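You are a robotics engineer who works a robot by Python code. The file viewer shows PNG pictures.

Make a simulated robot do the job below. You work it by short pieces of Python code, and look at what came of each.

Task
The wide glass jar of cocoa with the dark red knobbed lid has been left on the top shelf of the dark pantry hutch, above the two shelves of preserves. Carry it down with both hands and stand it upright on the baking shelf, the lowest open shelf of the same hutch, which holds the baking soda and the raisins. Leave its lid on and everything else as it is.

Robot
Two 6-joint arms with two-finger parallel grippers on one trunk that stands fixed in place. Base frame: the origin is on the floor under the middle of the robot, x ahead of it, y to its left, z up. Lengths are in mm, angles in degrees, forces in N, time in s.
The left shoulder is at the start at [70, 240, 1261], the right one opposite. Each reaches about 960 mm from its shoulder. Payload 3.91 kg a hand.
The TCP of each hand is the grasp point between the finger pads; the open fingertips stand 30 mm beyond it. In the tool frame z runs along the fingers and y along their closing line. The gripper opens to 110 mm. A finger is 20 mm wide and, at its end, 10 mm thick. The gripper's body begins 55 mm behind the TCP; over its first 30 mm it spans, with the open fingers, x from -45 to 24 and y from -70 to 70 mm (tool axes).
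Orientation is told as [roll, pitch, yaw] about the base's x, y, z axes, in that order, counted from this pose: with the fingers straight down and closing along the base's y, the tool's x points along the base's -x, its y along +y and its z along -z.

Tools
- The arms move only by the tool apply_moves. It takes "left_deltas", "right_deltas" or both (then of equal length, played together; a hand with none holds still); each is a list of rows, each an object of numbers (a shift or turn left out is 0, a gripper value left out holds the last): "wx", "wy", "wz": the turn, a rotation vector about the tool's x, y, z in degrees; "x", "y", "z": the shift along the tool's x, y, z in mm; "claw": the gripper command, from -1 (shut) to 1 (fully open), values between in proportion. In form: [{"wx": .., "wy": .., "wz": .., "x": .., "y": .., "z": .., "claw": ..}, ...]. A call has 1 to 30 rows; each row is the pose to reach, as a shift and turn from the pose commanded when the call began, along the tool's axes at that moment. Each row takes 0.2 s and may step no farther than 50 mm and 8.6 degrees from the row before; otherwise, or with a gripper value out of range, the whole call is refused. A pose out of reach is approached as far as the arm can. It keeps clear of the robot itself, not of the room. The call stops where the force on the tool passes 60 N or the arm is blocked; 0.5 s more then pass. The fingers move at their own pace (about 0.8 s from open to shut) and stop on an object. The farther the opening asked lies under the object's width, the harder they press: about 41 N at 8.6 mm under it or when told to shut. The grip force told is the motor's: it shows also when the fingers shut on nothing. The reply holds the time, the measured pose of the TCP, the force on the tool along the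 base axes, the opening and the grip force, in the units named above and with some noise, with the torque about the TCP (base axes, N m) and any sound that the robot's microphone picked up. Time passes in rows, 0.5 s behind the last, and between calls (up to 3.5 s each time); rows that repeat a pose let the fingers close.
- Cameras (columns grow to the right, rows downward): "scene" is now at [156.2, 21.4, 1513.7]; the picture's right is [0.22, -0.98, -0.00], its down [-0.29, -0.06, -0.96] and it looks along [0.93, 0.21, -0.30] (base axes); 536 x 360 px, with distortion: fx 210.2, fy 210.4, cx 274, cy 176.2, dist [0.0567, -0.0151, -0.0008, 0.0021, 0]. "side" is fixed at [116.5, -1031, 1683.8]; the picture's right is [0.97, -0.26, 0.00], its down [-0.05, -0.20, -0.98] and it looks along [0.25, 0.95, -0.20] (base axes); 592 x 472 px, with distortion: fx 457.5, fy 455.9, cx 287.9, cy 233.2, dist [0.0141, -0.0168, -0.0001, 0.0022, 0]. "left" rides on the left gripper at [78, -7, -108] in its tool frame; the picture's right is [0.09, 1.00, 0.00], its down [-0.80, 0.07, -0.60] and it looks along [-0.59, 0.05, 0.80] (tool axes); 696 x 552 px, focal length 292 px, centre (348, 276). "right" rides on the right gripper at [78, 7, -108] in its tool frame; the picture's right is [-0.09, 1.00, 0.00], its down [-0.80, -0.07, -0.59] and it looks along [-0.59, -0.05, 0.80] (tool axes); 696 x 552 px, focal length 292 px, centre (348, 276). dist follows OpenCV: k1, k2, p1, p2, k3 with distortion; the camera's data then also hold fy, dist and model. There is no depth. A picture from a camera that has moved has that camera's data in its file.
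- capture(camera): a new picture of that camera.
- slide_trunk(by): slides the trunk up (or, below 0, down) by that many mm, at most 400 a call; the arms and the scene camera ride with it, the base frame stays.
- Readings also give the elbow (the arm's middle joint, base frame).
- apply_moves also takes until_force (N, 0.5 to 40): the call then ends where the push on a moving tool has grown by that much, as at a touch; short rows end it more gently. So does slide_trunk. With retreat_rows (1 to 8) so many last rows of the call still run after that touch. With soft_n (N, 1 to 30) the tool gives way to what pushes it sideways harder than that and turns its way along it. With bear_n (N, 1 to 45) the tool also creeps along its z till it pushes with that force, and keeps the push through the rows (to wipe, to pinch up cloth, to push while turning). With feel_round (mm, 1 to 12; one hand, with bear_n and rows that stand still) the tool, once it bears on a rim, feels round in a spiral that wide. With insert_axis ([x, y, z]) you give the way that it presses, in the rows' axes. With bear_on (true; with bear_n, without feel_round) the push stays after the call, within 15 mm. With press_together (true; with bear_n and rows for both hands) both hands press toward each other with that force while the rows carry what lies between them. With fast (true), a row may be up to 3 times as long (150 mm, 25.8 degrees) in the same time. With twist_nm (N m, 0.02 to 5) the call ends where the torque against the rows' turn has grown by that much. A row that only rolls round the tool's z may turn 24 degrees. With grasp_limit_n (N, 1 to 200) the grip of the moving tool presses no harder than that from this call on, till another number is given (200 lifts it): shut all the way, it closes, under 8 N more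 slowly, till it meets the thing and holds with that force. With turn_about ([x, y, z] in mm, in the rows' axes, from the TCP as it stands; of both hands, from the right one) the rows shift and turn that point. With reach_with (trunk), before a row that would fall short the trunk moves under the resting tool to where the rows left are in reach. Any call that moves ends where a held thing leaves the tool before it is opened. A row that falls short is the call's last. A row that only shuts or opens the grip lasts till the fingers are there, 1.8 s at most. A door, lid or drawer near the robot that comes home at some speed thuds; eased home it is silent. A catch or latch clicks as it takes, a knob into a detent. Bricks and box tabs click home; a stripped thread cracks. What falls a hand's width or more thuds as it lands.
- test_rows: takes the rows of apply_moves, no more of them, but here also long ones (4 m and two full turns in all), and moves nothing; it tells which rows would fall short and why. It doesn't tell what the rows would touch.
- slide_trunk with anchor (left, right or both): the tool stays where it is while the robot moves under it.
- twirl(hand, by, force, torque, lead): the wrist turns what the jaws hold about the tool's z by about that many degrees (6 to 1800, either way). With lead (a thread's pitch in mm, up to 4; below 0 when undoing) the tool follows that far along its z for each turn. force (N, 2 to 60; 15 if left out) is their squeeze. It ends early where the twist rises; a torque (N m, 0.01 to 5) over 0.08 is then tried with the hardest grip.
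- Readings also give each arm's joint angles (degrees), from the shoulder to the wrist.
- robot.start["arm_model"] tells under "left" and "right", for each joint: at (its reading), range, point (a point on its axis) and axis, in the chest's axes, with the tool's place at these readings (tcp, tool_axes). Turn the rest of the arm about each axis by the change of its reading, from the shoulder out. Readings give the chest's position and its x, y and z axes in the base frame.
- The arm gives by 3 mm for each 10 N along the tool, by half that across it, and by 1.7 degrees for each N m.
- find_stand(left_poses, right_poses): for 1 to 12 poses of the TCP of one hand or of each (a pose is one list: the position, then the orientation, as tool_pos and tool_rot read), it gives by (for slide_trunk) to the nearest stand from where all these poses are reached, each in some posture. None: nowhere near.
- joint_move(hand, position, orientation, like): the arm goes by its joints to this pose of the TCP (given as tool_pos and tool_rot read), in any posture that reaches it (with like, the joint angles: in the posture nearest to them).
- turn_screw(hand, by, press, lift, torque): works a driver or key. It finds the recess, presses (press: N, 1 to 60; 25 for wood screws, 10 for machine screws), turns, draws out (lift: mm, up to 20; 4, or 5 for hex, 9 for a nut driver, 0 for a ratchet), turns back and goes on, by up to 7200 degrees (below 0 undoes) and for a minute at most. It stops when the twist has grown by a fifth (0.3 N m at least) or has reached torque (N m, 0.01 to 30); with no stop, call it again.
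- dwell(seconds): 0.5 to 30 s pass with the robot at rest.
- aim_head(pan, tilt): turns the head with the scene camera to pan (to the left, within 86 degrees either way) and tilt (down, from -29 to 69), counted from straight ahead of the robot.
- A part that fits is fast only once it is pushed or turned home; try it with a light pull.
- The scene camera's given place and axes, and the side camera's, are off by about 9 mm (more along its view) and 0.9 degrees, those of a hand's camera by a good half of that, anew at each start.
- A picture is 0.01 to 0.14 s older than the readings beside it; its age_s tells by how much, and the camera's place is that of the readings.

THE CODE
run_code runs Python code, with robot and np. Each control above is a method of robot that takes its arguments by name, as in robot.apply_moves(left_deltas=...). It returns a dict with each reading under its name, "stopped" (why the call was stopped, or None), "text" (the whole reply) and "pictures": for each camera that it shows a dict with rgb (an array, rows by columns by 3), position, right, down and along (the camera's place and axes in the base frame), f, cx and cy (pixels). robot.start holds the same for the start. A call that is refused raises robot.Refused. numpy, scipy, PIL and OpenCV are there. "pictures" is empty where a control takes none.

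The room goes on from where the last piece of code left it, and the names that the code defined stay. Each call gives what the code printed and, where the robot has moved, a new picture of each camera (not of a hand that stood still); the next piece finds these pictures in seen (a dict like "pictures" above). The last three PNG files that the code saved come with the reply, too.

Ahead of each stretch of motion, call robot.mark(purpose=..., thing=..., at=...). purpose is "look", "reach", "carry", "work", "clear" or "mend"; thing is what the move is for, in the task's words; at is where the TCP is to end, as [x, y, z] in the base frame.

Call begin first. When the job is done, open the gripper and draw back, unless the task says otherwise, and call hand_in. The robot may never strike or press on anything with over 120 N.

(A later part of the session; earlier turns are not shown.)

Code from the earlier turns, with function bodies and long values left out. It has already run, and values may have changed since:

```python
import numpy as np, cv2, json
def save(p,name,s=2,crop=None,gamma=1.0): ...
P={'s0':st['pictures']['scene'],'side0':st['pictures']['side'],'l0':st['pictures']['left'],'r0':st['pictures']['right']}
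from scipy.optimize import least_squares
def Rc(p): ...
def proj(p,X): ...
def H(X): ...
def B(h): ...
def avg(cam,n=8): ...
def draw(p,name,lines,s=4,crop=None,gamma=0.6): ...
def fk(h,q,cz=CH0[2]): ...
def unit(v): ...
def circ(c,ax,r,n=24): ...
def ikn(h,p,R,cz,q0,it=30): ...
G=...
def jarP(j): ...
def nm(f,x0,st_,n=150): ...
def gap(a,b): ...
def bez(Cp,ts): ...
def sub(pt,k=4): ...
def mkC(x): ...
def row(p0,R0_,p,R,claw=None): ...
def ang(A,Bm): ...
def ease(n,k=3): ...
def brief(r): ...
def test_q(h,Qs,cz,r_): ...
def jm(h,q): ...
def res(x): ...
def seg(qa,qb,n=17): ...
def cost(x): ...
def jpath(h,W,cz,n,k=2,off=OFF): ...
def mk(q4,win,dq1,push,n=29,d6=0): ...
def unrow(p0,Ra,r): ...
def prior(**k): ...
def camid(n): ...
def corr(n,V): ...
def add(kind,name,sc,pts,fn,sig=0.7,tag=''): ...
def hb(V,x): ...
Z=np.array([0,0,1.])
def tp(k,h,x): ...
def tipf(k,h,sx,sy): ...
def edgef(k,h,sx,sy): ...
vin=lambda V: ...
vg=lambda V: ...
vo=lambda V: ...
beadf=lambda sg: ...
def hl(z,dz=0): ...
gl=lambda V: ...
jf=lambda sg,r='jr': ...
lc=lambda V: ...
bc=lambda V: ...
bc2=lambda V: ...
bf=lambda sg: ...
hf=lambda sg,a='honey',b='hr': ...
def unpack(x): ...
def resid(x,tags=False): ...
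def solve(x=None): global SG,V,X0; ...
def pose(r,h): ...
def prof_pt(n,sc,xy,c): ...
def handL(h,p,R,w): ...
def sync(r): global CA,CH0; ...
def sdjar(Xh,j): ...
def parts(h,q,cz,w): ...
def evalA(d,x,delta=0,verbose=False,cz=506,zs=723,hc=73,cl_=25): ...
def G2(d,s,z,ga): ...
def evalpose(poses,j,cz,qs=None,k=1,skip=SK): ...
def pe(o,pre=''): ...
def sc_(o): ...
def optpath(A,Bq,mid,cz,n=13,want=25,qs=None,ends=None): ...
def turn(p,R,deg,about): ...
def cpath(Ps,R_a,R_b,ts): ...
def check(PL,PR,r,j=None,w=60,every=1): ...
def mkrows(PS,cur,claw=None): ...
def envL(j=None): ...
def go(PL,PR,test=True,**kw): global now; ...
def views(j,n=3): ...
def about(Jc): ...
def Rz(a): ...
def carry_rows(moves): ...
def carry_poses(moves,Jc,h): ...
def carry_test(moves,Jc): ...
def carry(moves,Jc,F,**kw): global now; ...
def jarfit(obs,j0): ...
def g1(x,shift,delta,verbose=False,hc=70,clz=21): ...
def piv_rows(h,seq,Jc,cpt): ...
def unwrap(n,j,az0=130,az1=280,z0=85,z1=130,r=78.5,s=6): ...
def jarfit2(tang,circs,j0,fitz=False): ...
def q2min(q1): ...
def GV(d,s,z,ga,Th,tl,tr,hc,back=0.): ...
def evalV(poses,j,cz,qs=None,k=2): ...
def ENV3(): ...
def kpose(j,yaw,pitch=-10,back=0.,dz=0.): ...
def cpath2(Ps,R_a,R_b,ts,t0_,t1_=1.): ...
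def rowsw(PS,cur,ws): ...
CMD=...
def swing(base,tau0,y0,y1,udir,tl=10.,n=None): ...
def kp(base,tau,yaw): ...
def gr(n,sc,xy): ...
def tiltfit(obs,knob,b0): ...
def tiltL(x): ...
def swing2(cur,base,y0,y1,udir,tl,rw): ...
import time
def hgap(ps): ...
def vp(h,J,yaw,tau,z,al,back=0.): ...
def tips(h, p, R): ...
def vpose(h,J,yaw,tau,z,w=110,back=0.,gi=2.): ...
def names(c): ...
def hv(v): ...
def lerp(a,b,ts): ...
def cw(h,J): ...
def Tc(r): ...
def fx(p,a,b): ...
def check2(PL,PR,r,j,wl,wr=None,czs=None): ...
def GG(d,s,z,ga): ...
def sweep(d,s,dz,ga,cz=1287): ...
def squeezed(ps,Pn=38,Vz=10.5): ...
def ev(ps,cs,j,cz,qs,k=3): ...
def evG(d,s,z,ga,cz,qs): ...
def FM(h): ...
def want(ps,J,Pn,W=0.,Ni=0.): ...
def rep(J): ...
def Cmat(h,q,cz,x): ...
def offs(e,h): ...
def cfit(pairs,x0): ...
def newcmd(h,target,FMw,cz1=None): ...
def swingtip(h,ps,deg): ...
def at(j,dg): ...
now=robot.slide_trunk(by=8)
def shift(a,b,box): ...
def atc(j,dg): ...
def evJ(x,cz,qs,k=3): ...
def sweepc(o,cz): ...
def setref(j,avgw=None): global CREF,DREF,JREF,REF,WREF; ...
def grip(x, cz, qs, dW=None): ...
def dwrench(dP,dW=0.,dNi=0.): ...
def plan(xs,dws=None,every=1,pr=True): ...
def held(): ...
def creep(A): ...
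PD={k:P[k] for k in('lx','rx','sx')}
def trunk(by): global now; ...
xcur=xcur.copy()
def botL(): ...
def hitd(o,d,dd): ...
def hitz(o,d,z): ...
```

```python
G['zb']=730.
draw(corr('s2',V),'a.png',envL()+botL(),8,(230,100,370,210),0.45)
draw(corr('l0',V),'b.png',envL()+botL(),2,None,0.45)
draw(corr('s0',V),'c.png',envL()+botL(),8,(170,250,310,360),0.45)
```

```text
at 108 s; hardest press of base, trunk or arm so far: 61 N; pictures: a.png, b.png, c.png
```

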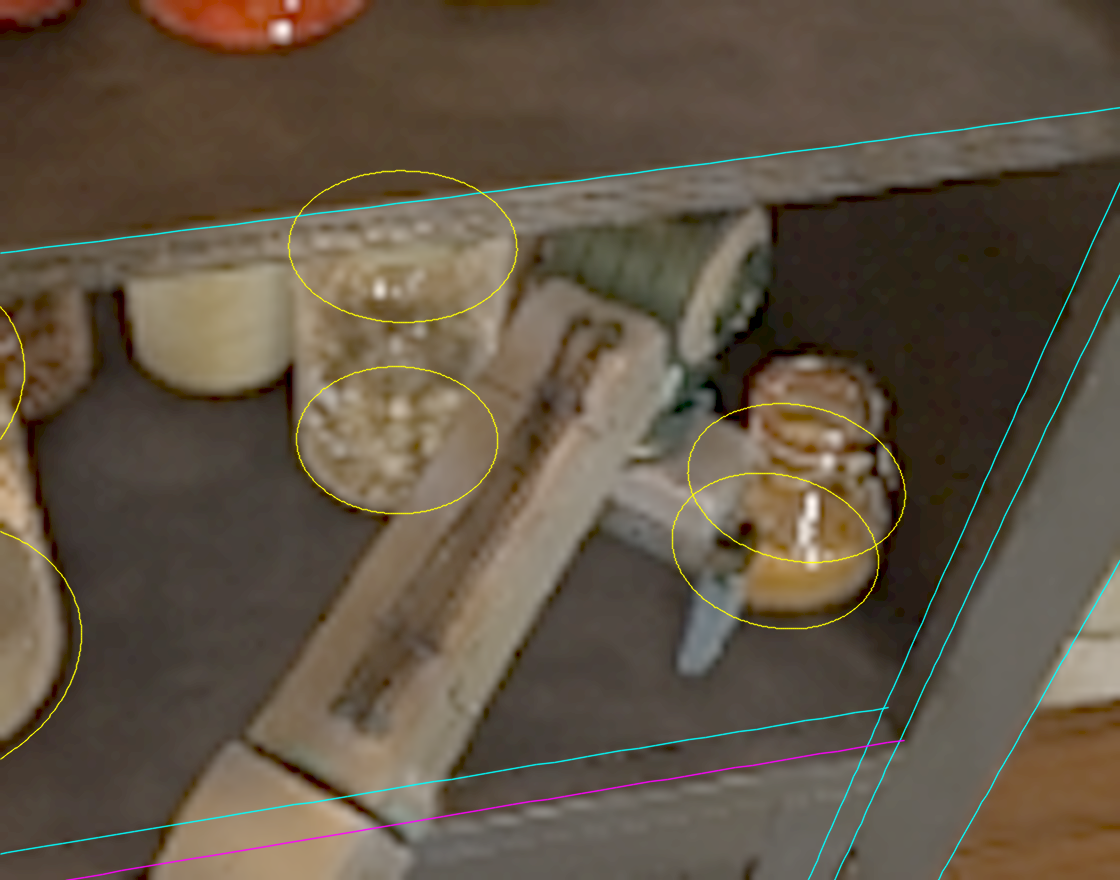

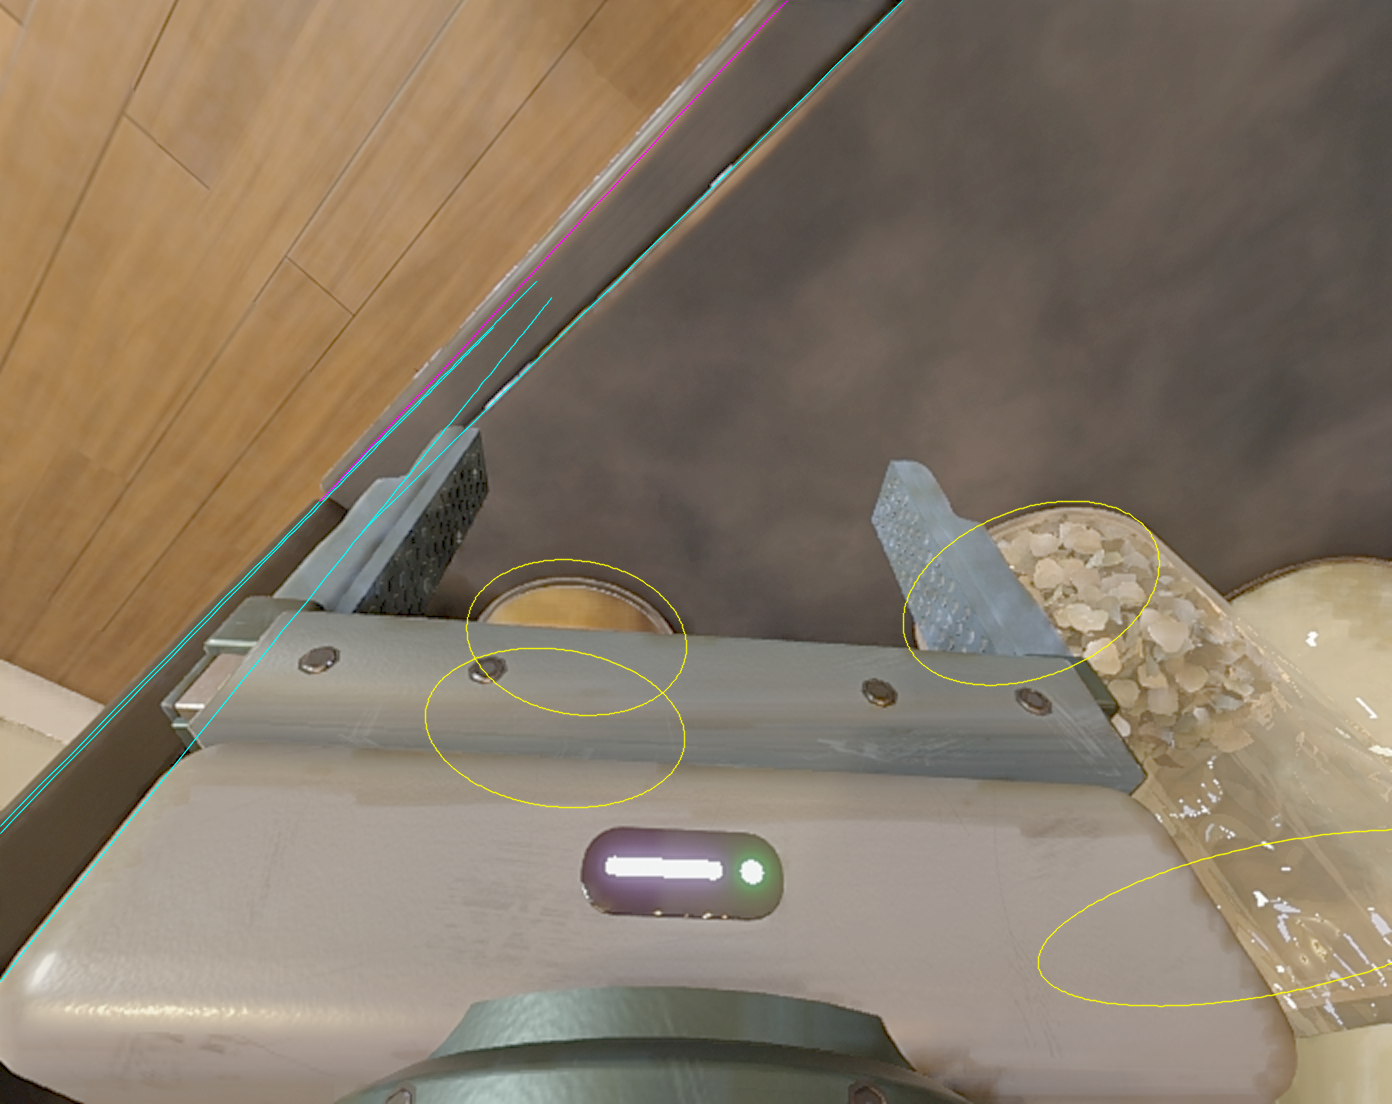

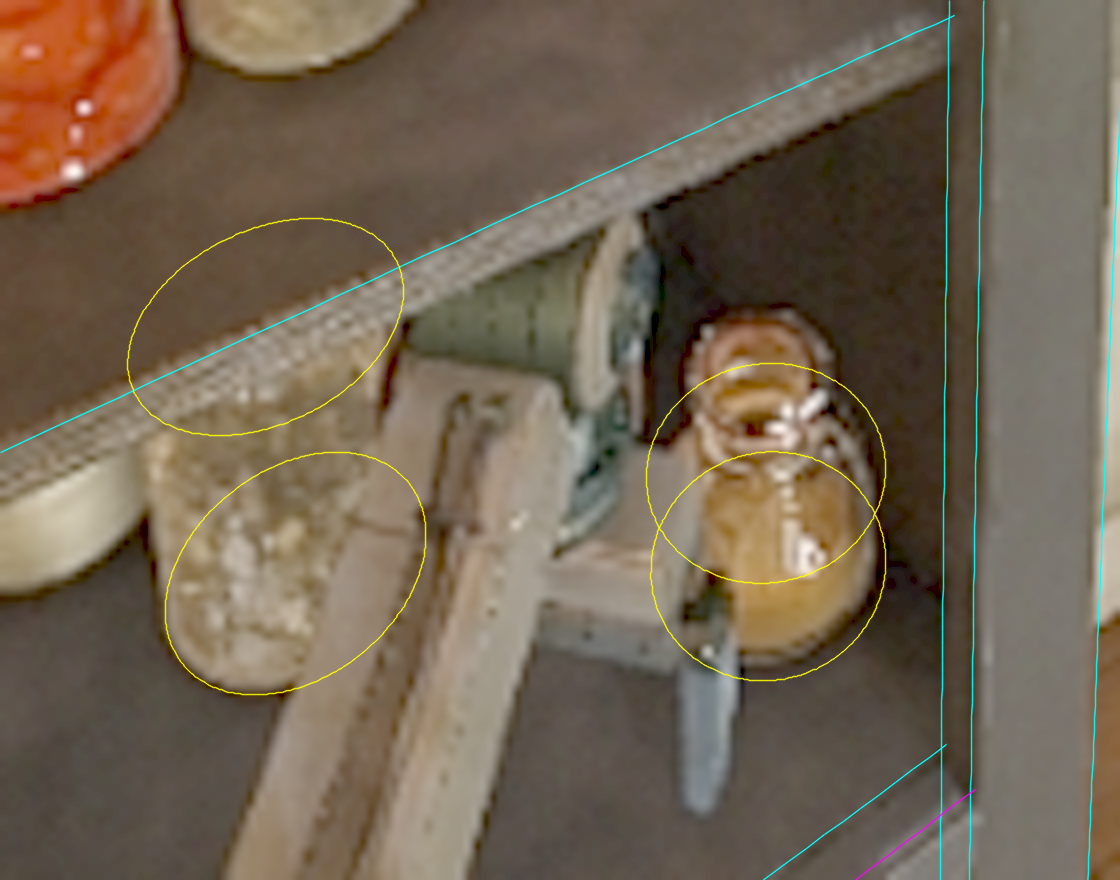

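```python
E=ENV3()
def fit5(tang,circs,x0):
    T=[gr(*o) for o in tang];Cc=[(*gr(n,sc,xy),rr,hh) for n,sc,xy,rr,hh in circs]
    def res(x):
        ax=unit(hv([np.radians(x[3]),np.radians(x[4]),1]));b=B(x[:3]);r=[abs(unit(np.cross(d,ax))@(o-b))-x[5] for o,d in T]
        for o,w,rr,hh in Cc:
            X=np.array(circ(b+hh*ax,ax,rr,720))-o;r.append(np.linalg.norm(np.cross(X,w),axis=1).min())
        return r+[(x[5]-81.9)/2,(x[2]-x0[2])/10]
    s=least_squares(res,np.array(x0,float),diff_step=None,x_scale=1.);return s.x,s.fun
def L5(x):
    ax=unit(hv([np.radians(x[3]),np.radians(x[4]),1]));b=B(x[:3]);return [(circ(b+h*ax,ax,r_,48),(0,255,0)) for r_,h in((76,0),(x[5],6),(x[5],132),(77,159),(76,190))]
tang=[('lx',2,(312,112)),('lx',2,(400,292)),('lx',2,(1030,40)),('lx',2,(986,205)),('rx',2,(230,8)),('rx',2,(312,200)),('rx',2,(438,452)),('rx',2,(944,60)),('rx',2,(942,200)),('slow',(5,0,150),(1164,350)),('slow',(5,0,150),(1176,160)),('slow',(5,0,150),(1584,345)),('slow',(5,0,150),(1574,170))]
x5,f5=fit5(tang,[],[435,-339,860,0,0,81.9]);print(x5,f5)
draw(corr('lx',V),'a.png',L5(x5),2,(0,0,696,380),0.7);draw(corr('rx',V),'b.png',L5(x5),2,(0,0,696,380),0.6);draw(corr('slow',V),'c.png',L5(x5),8,(215,105,335,245),0.5)
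```

```text
[ 431.4 -336.7  860.     1.    -1.6   82.3] [ 0.7  0.6  0.  -1.   0.2  2.   0.6  0.4  0.7 -0.3  0.3 -2.6 -1.4  0.2 -0. ]
at 108 s; hardest press of base, trunk or arm so far: 61 N; pictures: a.png, b.png, c.png
```

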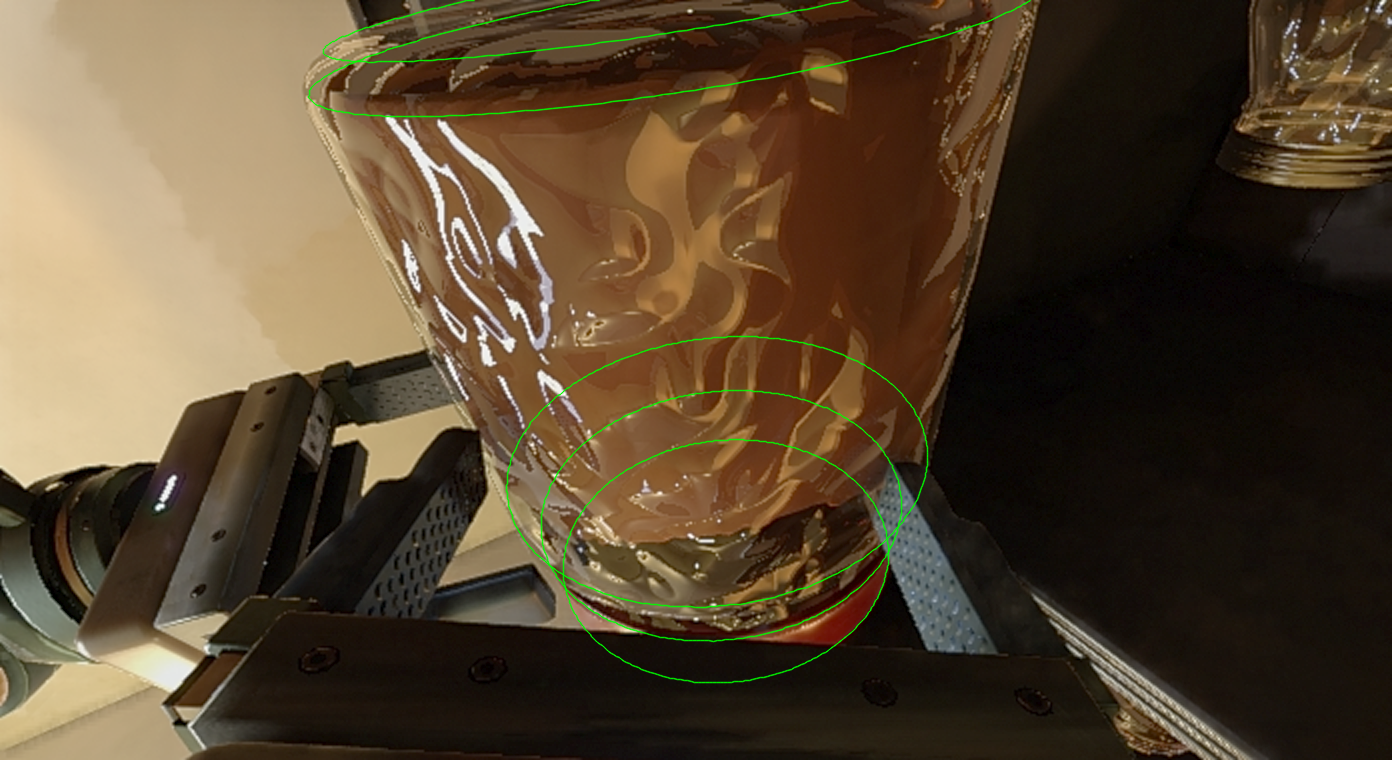

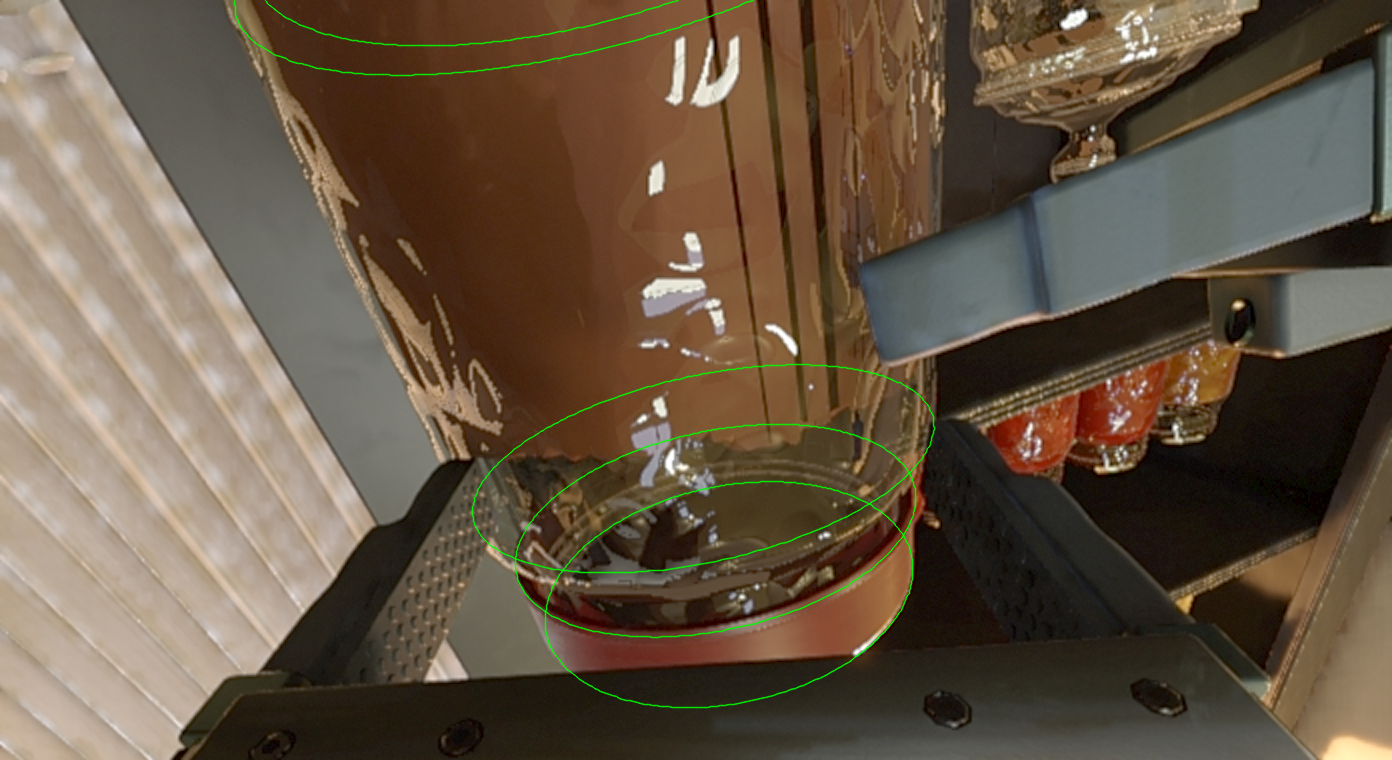

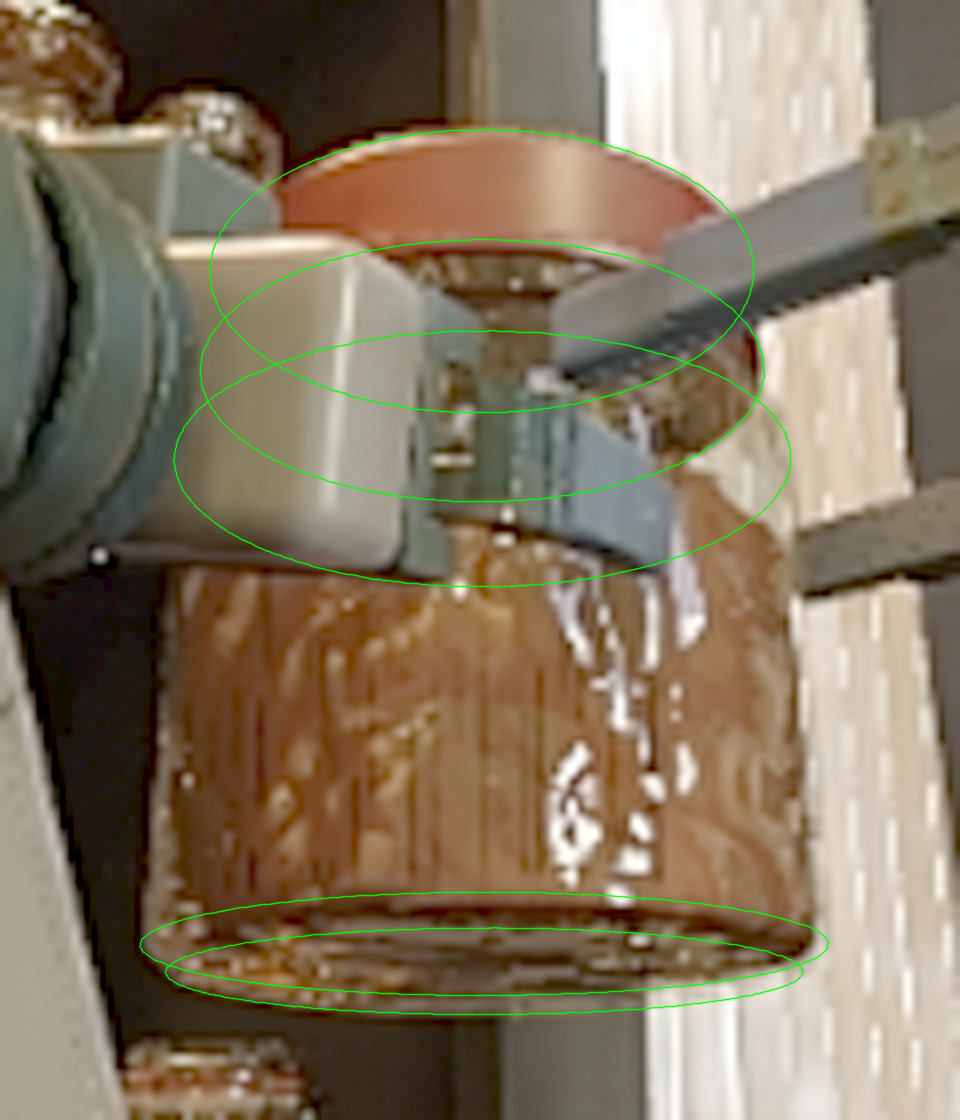

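```python
jc=np.array([433.3,-339.7,860.]);setref(jc);cz=now['chest position'][2];QB=(np.array(now['left_joint angles']),np.array(now['right_joint angles']))
for h in CMD:
    o=fk(h,np.array(now[h+'_joint angles']),cz);print(h,np.array(now[h+'_tool_pos'])-o[0], ikn(h,*pose(now,h),cz,now[h+'_joint angles'])[0],now[h+'_joint angles'])
def evX(x,qs=None):
    ps,cs=grip(x,cz,qs or QB);return ev(ps,cs,np.array(x[:3],float),cz,qs or QB,2)
x=np.array([-250,25.]);t0=time.time()
for d_ in(580,590,600,610,620):
    def f(x):
        o=evX([d_,x[0],730,x[1],1.5]);return -min(o['m']*6,min(c[0] for c in o['c']))+o['e']
    x=nm(f,x,[6,2],70);o=evX([d_,x[0],730,x[1],1.5]);pe(o,f'{d_} {x} {o["ms"]}')
print(time.time()-t0)
```

```text
left [ 4.7 -2.6 -3.6] [ 101.7  -19.7    0.   111.    -3.7 -112.6   -9. ] [102.0, -19.1, 0.0, 110.9, -3.0, -112.4, -8.8]
right [ 5.  -2.9 -4.1] [105.3  -6.5   0.   85.   58.8 -98.1  17.9] [105.8, -6.8, 0.0, 84.5, 58.5, -98.0, 17.6]
580 [-247.    29.2] [2.4 4.5 2.8 2.4] [  80.3  -20.6    0.   128.6  -32.2 -102.4  -30.5] [ 89.8 -20.2   0.   70.   73.1 -87.2 -12.1] 0.0 [(77, 'body', 'cab'), (15, 'body', 'stileR'), (29, 'jar', 'honey')] jm 2.4
590 [-252.4   26.1] [7.9 9.7 2.3 2. ] [  80.3  -15.1    0.   128.2  -24.1 -104.6  -26. ] [ 89.6 -20.7   0.   70.7  69.6 -86.3 -11.3] 0.0 [(42, 'elbow', 'cab'), (12, 'body', 'stileR'), (19, 'jar', 'honey')] jm 2.0
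600 [-251.3   25.8] [10.3 10.8  1.8  1.5] [  80.1  -12.2    0.   127.7  -21.1 -104.7  -23.9] [ 90.1 -21.2   0.   69.   69.  -85.4 -12.3] 0.0 [(23, 'elbow', 'cab'), (9, 'body', 'stileR'), (16, 'jar', 'honey')] jm 1.5
610 [-245.2   26.5] [10.3 10.9  1.1  0.8] [  80.    -9.8    0.   127.5  -19.4 -104.7  -22.7] [ 90.8 -21.9   0.   66.6  69.3 -84.5 -13.9] 0.0 [(9, 'elbow', 'cab'), (5, 'body', 'stileR'), (18, 'jar', 'honey')] jm 0.8
620 [-247.5   26.5] [11.3 12.1  1.1  0.8] [  79.5   -8.1    0.   126.6  -17.6 -103.7  -21.3] [ 91.6 -21.9   0.   64.   69.5 -83.6 -15.5] 0.0 [(-2, 'elbow', 'cab'), (-2, 'body', 'stileR'), (13, 'jar', 'honey')] jm 0.8
5.467181921005249
at 108 s; hardest press of base, trunk or arm so far: 61 N; pictures: none, as the robot has not moved
```

```python
sync(now)
OFF=np.mean([np.array(now[h+'_tool_pos'])-fk(h,np.array(now[h+'_joint angles']),cz)[0] for h in CMD],0);print(OFF)
for h in CMD: print(ikn(h,*pose(now,h),cz,now[h+'_joint angles'])[0],now[h+'_joint angles'])
setref(jc)
xp=np.array([586,-250,737,26.8,1.5])
Cp=np.array([np.r_[jc,0,0],[485,-320,815,6,1],[583,-258,772,24,1.5],xp])
tt=ease(18,4);xs=bez(Cp,tt)
PLi,PRi=plan(list(xs))
print([round(float(np.linalg.norm(b[0]-a[0]))) for a,b in zip(PRi,PRi[1:])])
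```

```text
left model off [ 3.6 -1.1 -2.4] [-0.5 -0.9  0.6]
right model off [ 3.8 -1.3 -2.8] [-1.7 -1.   0.7]
[ 3.7 -1.2 -2.6]
[ 102.1  -19.     0.   110.8   -3.  -112.6   -8.7] [102.0, -19.1, 0.0, 110.9, -3.0, -112.4, -8.8]
[105.7  -6.8   0.   84.5  58.5 -98.   17.8] [105.8, -6.8, 0.0, 84.5, 58.5, -98.0, 17.6]
0 [ 435.5 -338.8  858.1    0.3    0. ] [ 2.4  4.5 16.  15.8] 88.7 [ 101.8  -19.     0.   111.1   -3.2 -112.6   -8.9] [105.4  -7.    0.   84.6  58.5 -97.8  17.5] 0.0 [(75, 'elbow', 'cab'), (90, '', ''), (37, 'jar', 'stileR')] jm 2.4
1 [ 440.2 -336.9  854.2    0.8    0.1] [ 2.4  4.5 15.6 15.4] 88.7 [ 101.2  -18.8    0.   111.8   -3.6 -112.6   -9.5] [104.8  -7.4   0.   84.7  58.6 -97.4  17. ] 0.0 [(74, 'elbow', 'cab'), (90, '', ''), (35, 'jar', 'stileR')] jm 2.4
2 [ 447.5 -333.8  848.5    1.8    0.2] [ 2.3  4.4 14.9 14.7] 88.7 [ 100.3  -18.6    0.   112.7   -4.4 -112.7  -10.3] [103.8  -8.1   0.   84.8  58.7 -96.7  16.2] 0.0 [(71, 'elbow', 'cab'), (90, '', ''), (32, 'jar', 'stileR')] jm 2.3
3 [ 457.9 -328.9  840.9    3.2    0.4] [ 2.4  4.3 13.9 13.7] 88.7 [  99.1  -18.2    0.   114.    -5.5 -112.6  -11.5] [102.5  -9.1   0.   84.6  59.  -95.8  14.8] 0.0 [(67, 'elbow', 'cab'), (90, '', ''), (28, 'jar', 'stileR')] jm 2.4
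4 [ 471.5 -322.2  831.4    5.2    0.6] [ 2.5  4.3 12.7 12.5] 88.6 [  97.6  -17.8    0.   115.5   -7.1 -112.5  -13. ] [101.  -10.3   0.   84.1  59.6 -94.5  12.9] 0.0 [(63, 'elbow', 'cab'), (90, '', ''), (26, 'jar', 'stileR')] jm 2.5
5 [ 485.7 -314.7  822.1    7.4    0.7] [ 2.7  4.4 11.4 11.2] 88.4 [  96.1  -17.3    0.   117.    -8.9 -112.3  -14.6] [ 99.6 -11.6   0.   83.1  60.3 -93.2  10.8] 0.0 [(58, 'elbow', 'cab'), (75, 'fing', 'stileR'), (26, 'jar', 'stileR')] jm 2.7
6 [ 500.  -306.8  812.8    9.8    0.9] [ 3.   4.6 10.1  9.9] 88.2 [  94.6  -16.7    0.   118.3  -10.7 -112.   -16.1] [ 98.3 -12.9   0.   81.9  61.2 -91.9   8.4] 0.0 [(54, 'elbow', 'cab'), (60, 'fing', 'stileR'), (29, 'jar', 'stileR')] jm 3.0
7 [ 514.2 -298.6  803.7   12.2    1. ] [3.5 4.9 8.9 8.6] 88.0 [  93.1  -16.2    0.   119.6  -12.6 -111.5  -17.7] [ 97.1 -14.1   0.   80.4  62.3 -90.6   5.8] 0.0 [(49, 'elbow', 'cab'), (48, 'fing', 'stileR'), (34, 'jar', 'stileR')] jm 3.5
8 [ 527.9 -290.5  794.8   14.6    1.1] [4.2 5.4 7.7 7.4] 87.8 [  91.6  -15.7    0.   120.8  -14.4 -110.8  -19.1] [ 96.1 -15.3   0.   78.6  63.5 -89.4   3.1] 0.0 [(45, 'elbow', 'cab'), (43, 'fing', 'stileR'), (30, 'jar', 'honey')] jm 4.2
9 [ 540.9 -282.5  785.9   17.     1.2] [4.9 6.  6.6 6.3] 87.6 [  90.1  -15.2    0.   121.9  -16.3 -110.1  -20.5] [ 95.3 -16.4   0.   76.7  64.8 -88.4   0.4] 0.0 [(42, 'elbow', 'cab'), (37, 'fing', 'stileR'), (25, 'jar', 'honey')] jm 4.9
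10 [ 552.9 -274.8  777.3   19.2    1.3] [5.8 6.7 5.6 5.3] 87.4 [  88.6  -14.8    0.   122.9  -18.  -109.2  -21.7] [ 94.5 -17.4   0.   74.7  66.1 -87.5  -2.2] 0.0 [(39, 'elbow', 'cab'), (30, 'fing', 'stileR'), (22, 'jar', 'honey')] jm 5.3
11 [ 563.5 -267.8  768.8   21.3    1.4] [6.7 7.4 4.7 4.4] 87.2 [  87.2  -14.6    0.   123.8  -19.7 -108.3  -22.8] [ 93.9 -18.3   0.   72.9  67.3 -86.8  -4.8] 0.0 [(37, 'elbow', 'cab'), (24, 'fing', 'stileR'), (20, 'jar', 'honey')] jm 4.4
12 [ 572.4 -261.6  760.5   23.2    1.4] [7.6 8.1 3.9 3.6] 87.1 [  85.8  -14.4    0.   124.7  -21.3 -107.4  -23.8] [ 93.3 -19.1   0.   71.2  68.5 -86.3  -7. ] 0.0 [(36, 'elbow', 'cab'), (18, 'body', 'stileR'), (20, 'jar', 'honey')] jm 3.6
13 [ 579.3 -256.5  752.5   24.7    1.5] [8.4 8.8 3.3 3. ] 87.0 [  84.4  -14.4    0.   125.6  -22.7 -106.6  -24.7] [ 92.6 -19.7   0.   70.   69.4 -86.   -9. ] 0.0 [(37, 'elbow', 'cab'), (11, 'body', 'stileR'), (21, 'jar', 'honey')] jm 3.0
14 [ 583.2 -253.2  746.2   25.8    1.5] [8.4 9.3 2.9 2.5] 86.9 [  83.4  -14.6    0.   126.3  -23.8 -105.9  -25.4] [ 92.1 -20.1   0.   69.4  70.  -86.  -10.1] 0.0 [(38, 'elbow', 'cab'), (11, 'body', 'stileR'), (22, 'jar', 'honey')] jm 2.5
15 [ 585.1 -251.3  741.5   26.4    1.5] [8.1 9.7 2.6 2.3] 86.9 [  82.7  -14.9    0.   126.9  -24.5 -105.5  -25.9] [ 91.6 -20.4   0.   69.3  70.3 -86.  -10.8] 0.0 [(40, 'elbow', 'cab'), (11, 'body', 'stileR'), (22, 'jar', 'honey')] jm 2.3
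16 [ 585.8 -250.4  738.5   26.7    1.5] [7.9 9.6 2.5 2.1] 87.0 [  82.2  -15.1    0.   127.3  -25.  -105.3  -26.2] [ 91.2 -20.5   0.   69.4  70.5 -86.1 -11.1] 0.0 [(42, 'elbow', 'cab'), (11, 'body', 'stileR'), (23, 'jar', 'honey')] jm 2.1
17 [ 586.  -250.   737.    26.8    1.5] [7.7 9.5 2.4 2.1] 87.0 [  82.   -15.3    0.   127.4  -25.2 -105.1  -26.3] [ 91.1 -20.6   0.   69.5  70.5 -86.1 -11.2] 0.0 [(43, 'elbow', 'cab'), (11, 'body', 'stileR'), (23, 'jar', 'honey')] jm 2.1
every row is in reach
[6, 10, 14, 18, 18, 19, 19, 18, 18, 17, 15, 14, 12, 8, 5, 3, 2]
at 108 s; hardest press of base, trunk or arm so far: 61 N; pictures: scene, side
```

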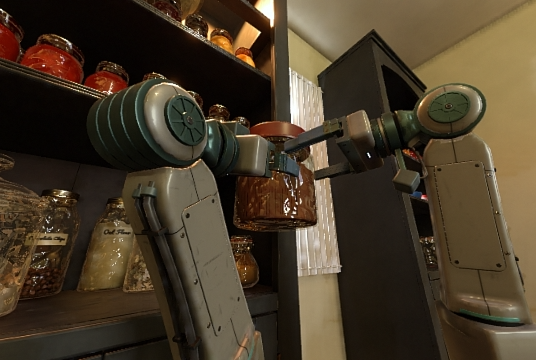

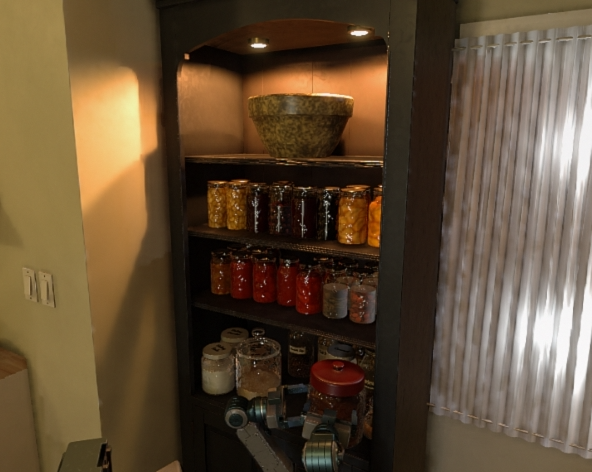

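```python
xp=np.array([585,-251,737,25.5,1.5])
Cp=np.array([np.r_[jc,0,0],[485,-319,815,6.5,1],[582,-258,772,23.5,1.5],xp])
tt=ease(17,4);xs=bez(Cp,tt)
PLi,PRi=plan(list(xs),every=4)
robot.mark(purpose='carry',thing='jar of cocoa',at=[float(v) for v in grip(xp,cz,QB)[0][1][0]-7*Z])
PE={k:P[k] for k in('lx','rx','sx')}
ok=go(PLi,PRi);rep(B(xp[:3]));views(xp[:3]);creep(PE)
draw(corr('sx',V),'c.png',envL(xp[:3])+botL(),5,(60,150,360,360),0.5)
```

```text
0 [ 435.7 -338.7  857.9    0.3    0. ] [ 2.4  4.5 16.  15.8] 88.7 [ 101.8  -19.     0.   111.1   -3.2 -112.6   -9. ] [105.4  -7.    0.   84.6  58.6 -97.7  17.5] 0.0 [(75, 'elbow', 'cab'), (90, '', ''), (37, 'jar', 'stileR')] jm 2.4
4 [ 474.6 -320.1  829.2    5.9    0.6] [ 2.4  4.3 12.4 12.2] 88.5 [  97.3  -17.8    0.   115.9   -7.8 -112.6  -13.5] [100.7 -10.6   0.   83.9  59.9 -94.2  12.4] 0.0 [(63, 'elbow', 'cab'), (87, 'fing', 'stileR'), (26, 'jar', 'stileR')] jm 2.4
8 [ 534.5 -285.9  790.    15.7    1.2] [4.4 5.6 7.  6.7] 87.7 [  90.9  -15.3    0.   121.4  -15.  -110.6  -19.7] [ 95.6 -16.    0.   77.9  63.9 -88.9   1.9] 0.0 [(42, 'elbow', 'cab'), (42, 'fing', 'stileR'), (28, 'jar', 'honey')] jm 4.4
12 [ 577.4 -257.7  753.7   23.6    1.5] [7.6 8.2 3.2 2.9] 87.1 [  84.8  -13.6    0.   125.6  -20.8 -107.4  -23.7] [ 92.5 -19.8   0.   71.3  68.2 -86.2  -7.8] 0.0 [(31, 'elbow', 'cab'), (14, 'body', 'stileR'), (21, 'jar', 'honey')] jm 2.9
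16 [ 585.  -251.   737.    25.5    1.5] [8.8 9.1 2.2 1.9] 87.2 [  82.2  -14.     0.   127.7  -22.8 -106.2  -25.2] [ 90.6 -20.8   0.   71.   69.  -86.2 -10. ] 0.0 [(35, 'elbow', 'cab'), (13, 'body', 'stileR'), (23, 'jar', 'honey')] jm 1.9
every row is in reach
stopped: None t 111.5 chest [2.7, 1.7, 508.4]
left [502.1, 221.1, 825.3] [132.3, -73.9, -122.4] F [-29.4, 22.7, -10.8] M [-1.32, -0.26, 1.75] w 109.9 q [81.6, -13.7, 0.0, 127.9, -22.3, -105.7, -25.1]
right [583.0, 146.5, 852.6] [68.3, -82.1, 20.7] F [28.6, -23.0, -11.4] M [-0.56, 0.4, -2.09] w 110.2 q [90.4, -21.0, 0.0, 71.2, 68.5, -85.9, -10.1]
left joints allow a turn about the tool's z of : [140.0, -190.0]
right joints allow a turn about the tool's z of : [180.0, -150.0]
hardest press of base, trunk or arm so far : 61 N
stops so far : 1
left measured - planned [-12.4  11.9  -6.2] 4.7
right measured - planned [10.8 -4.6 -8.9] 5.4
left outer [ 564.3 -174.   842.1] r 79.8 inner r 81.4 N,T,V [ 36.8  -5.1 -10.8] M about outer tip (n,t,z) [ 296.8  136.2 -350.5]
right outer [ 573.5 -328.9  844.1] r 78.8 inner r 86.0 N,T,V [ 35.6   9.1 -11.4] M about outer tip (n,t,z) [-39.  -15.9 -12.5]
span 155.2 mid [ 568.9 -251.4  843.1] sumF [ -0.8  -0.3 -22.2]
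rx (245, 220, 300, 240) None
rx (255, 255, 300, 320) None
lx (280, 250, 420, 285) (0.7, [2.59, -0.23])
at 112 s; hardest press of base, trunk or arm so far: 61 N; pictures: scene, right, left, side, a.png, b.png, c.png
```

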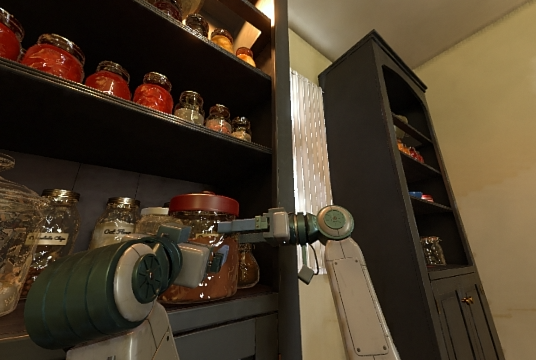

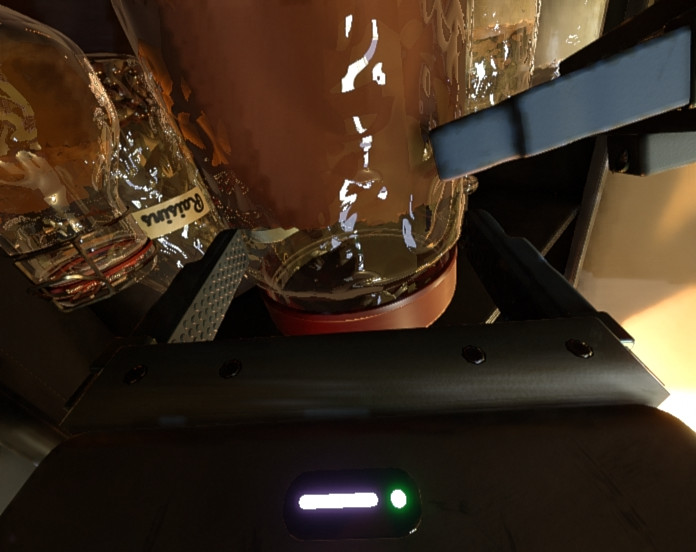

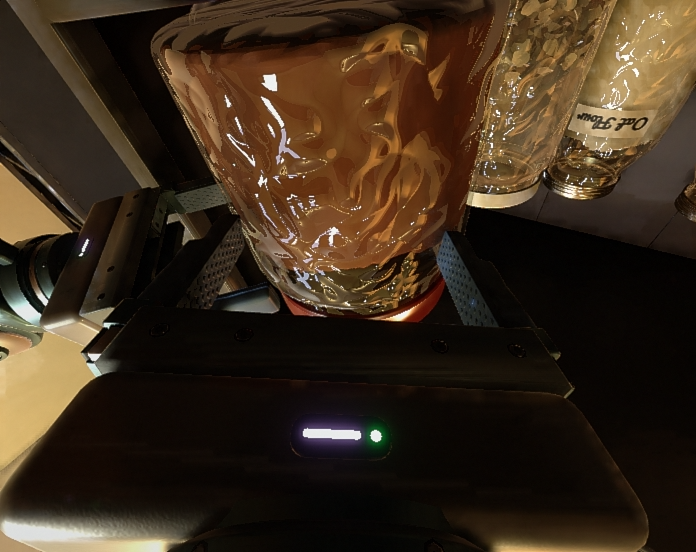

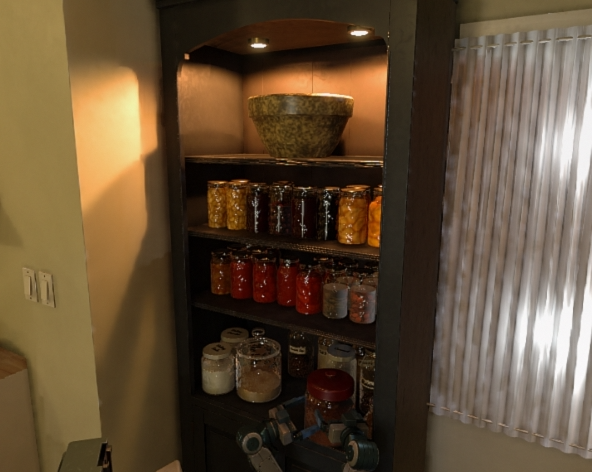

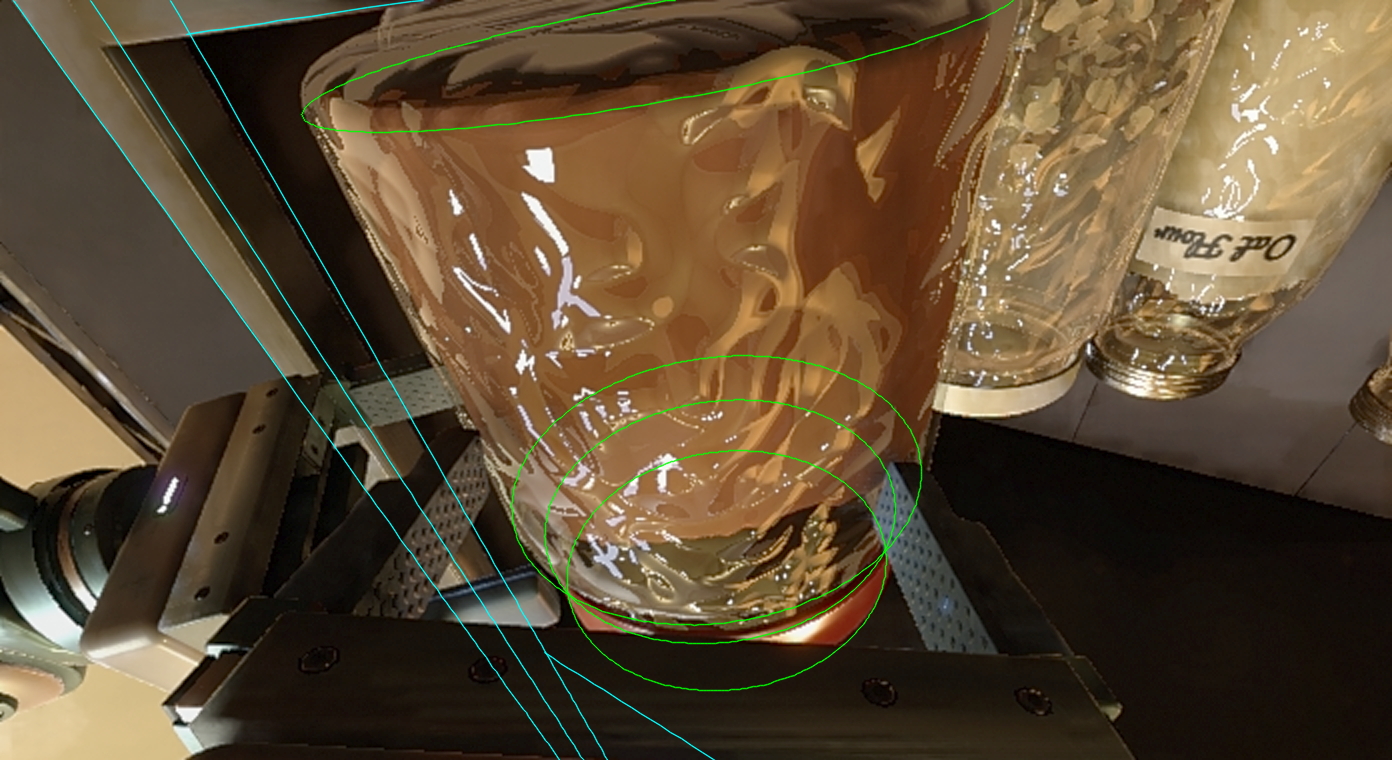

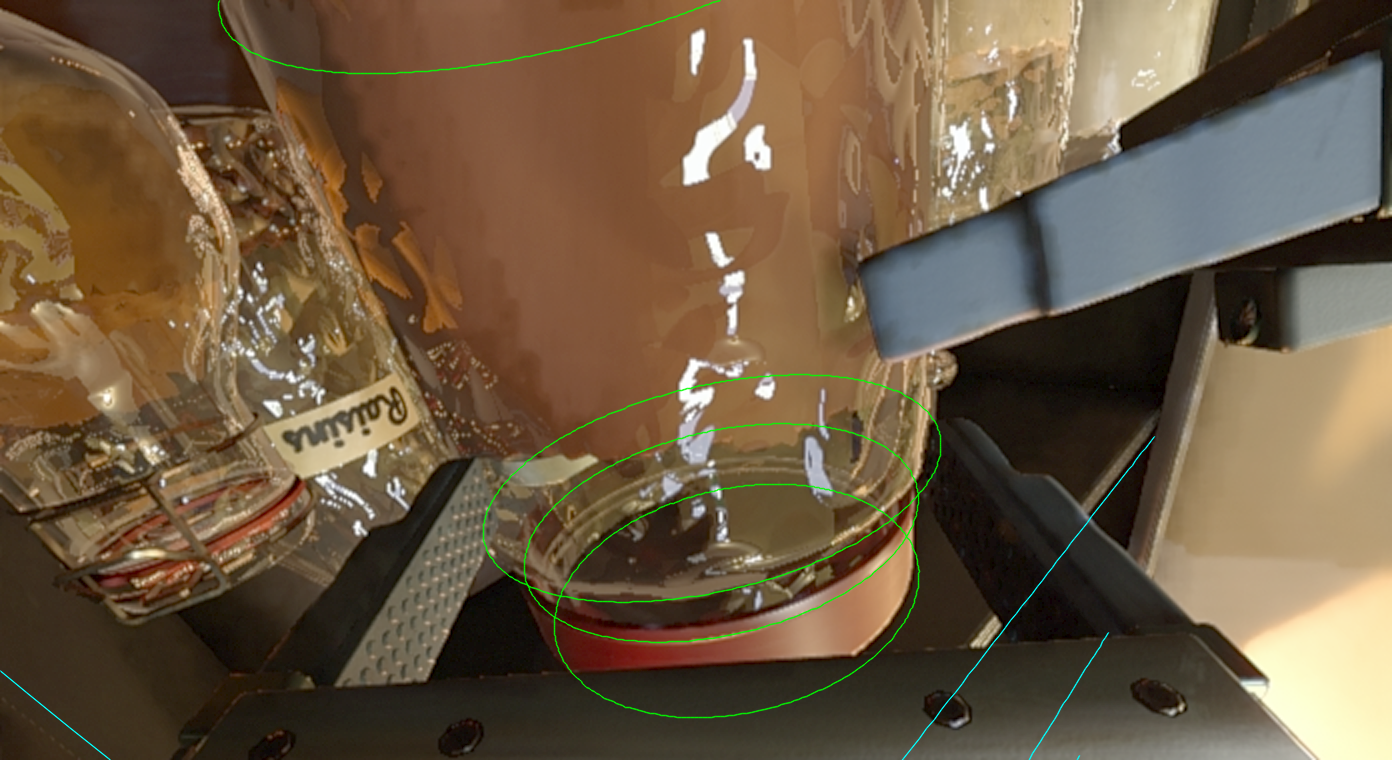

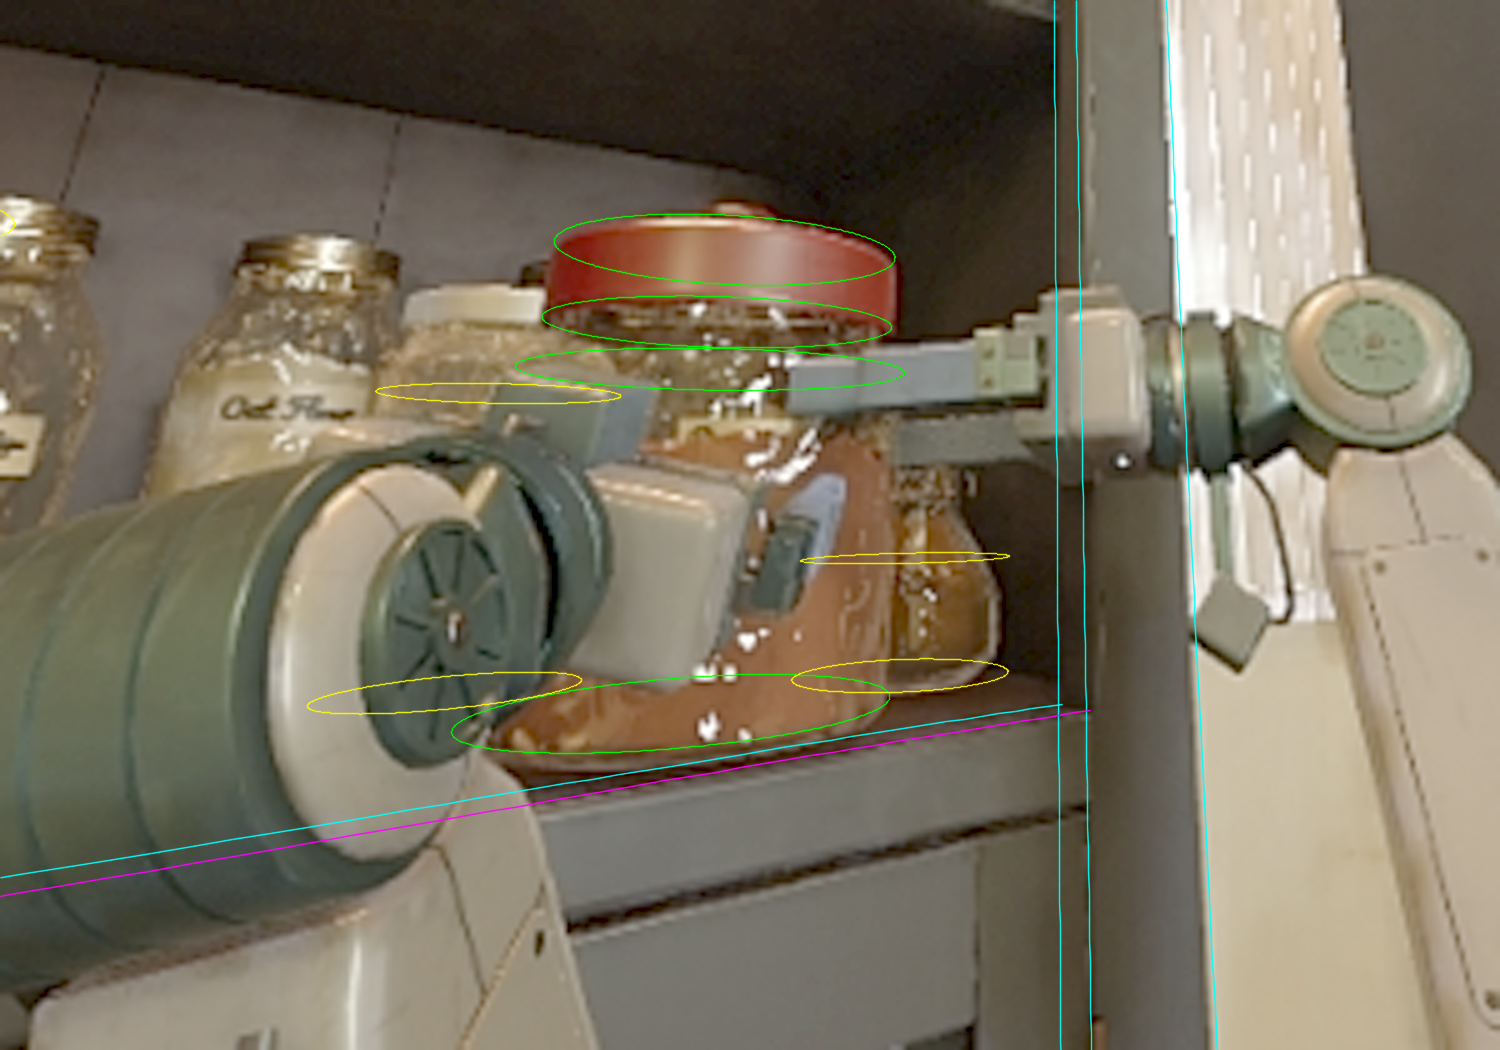

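```python
jc=np.array([586,-251,737.]);setref(jc);QB=(np.array(now['left_joint angles']),np.array(now['right_joint angles']))
tt=[0.25,0.5,0.7,0.87,1]
xs=[np.r_[jc+[0,0.5*t,-7*t],0,0] for t in tt]
PLd,PRd=plan(xs,[dwrench(-2*t,-21.5*t) for t in tt],every=4)
ok=go(PLd,PRd);rep(B(xs[-1][:3]))
```

```text
0 [ 586.  -250.9  735.2    0.     0. ] [8.9 9.1 1.8 1.8] 87.7 [  81.6  -13.6    0.   128.1  -22.3 -106.1  -25.1] [ 90.1 -21.2   0.   71.8  68.1 -86.   -9.7] 0.0 [(32, 'elbow', 'cab'), (15, 'body', 'stileR'), (22, 'jar', 'honey')] jm 1.8
4 [ 586.  -250.5  730.     0.     0. ] [9.  8.8 1.5 1.6] 89.1 [  80.8  -13.8    0.   128.9  -22.4 -106.   -25.3] [ 89.2 -21.5   0.   72.6  67.8 -86.2  -9.7] 0.0 [(34, 'elbow', 'cab'), (15, 'body', 'stileR'), (23, 'jar', 'honey')] jm 1.5
every row is in reach
stopped: None t 112.8 chest [1.2, -0.9, 507.8]
left [500.3, 220.6, 819.5] [133.8, -73.8, -123.8] F [-29.1, 22.6, -2.5] M [-0.94, -0.54, 1.72] w 109.9 q [80.3, -14.1, 0.0, 128.9, -22.6, -105.2, -25.2]
right [581.1, 146.2, 847.2] [65.8, -82.9, 23.5] F [26.5, -21.4, 4.1] M [-0.08, -0.45, -1.92] w 110.2 q [89.3, -21.3, 0.0, 72.2, 68.3, -86.2, -11.0]
left joints allow a turn about the tool's z of : [140.0, -190.0]
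right joints allow a turn about the tool's z of : [180.0, -160.0]
hardest press of base, trunk or arm so far : 61 N
stops so far : 1
left measured - planned [-13.5  10.6  -1.8] 4.2
right measured - planned [ 7.3 -4.8 -3.2] 4.4
left outer [ 562.6 -172.9  836.3] r 81.1 inner r 83.9 N,T,V [36.3 -6.3 -2.5] M about outer tip (n,t,z) [ 323.3  284.1 -359.6]
right outer [ 572.2 -327.5  839.5] r 78.3 inner r 89.0 N,T,V [32.7  9.4  4.1] M about outer tip (n,t,z) [ -0.9 -42.7  17. ]
span 155.0 mid [ 567.4 -250.2  837.9] sumF [-2.6  1.2  1.6]
at 113 s; hardest press of base, trunk or arm so far: 61 N; pictures: scene, right, left, side
```

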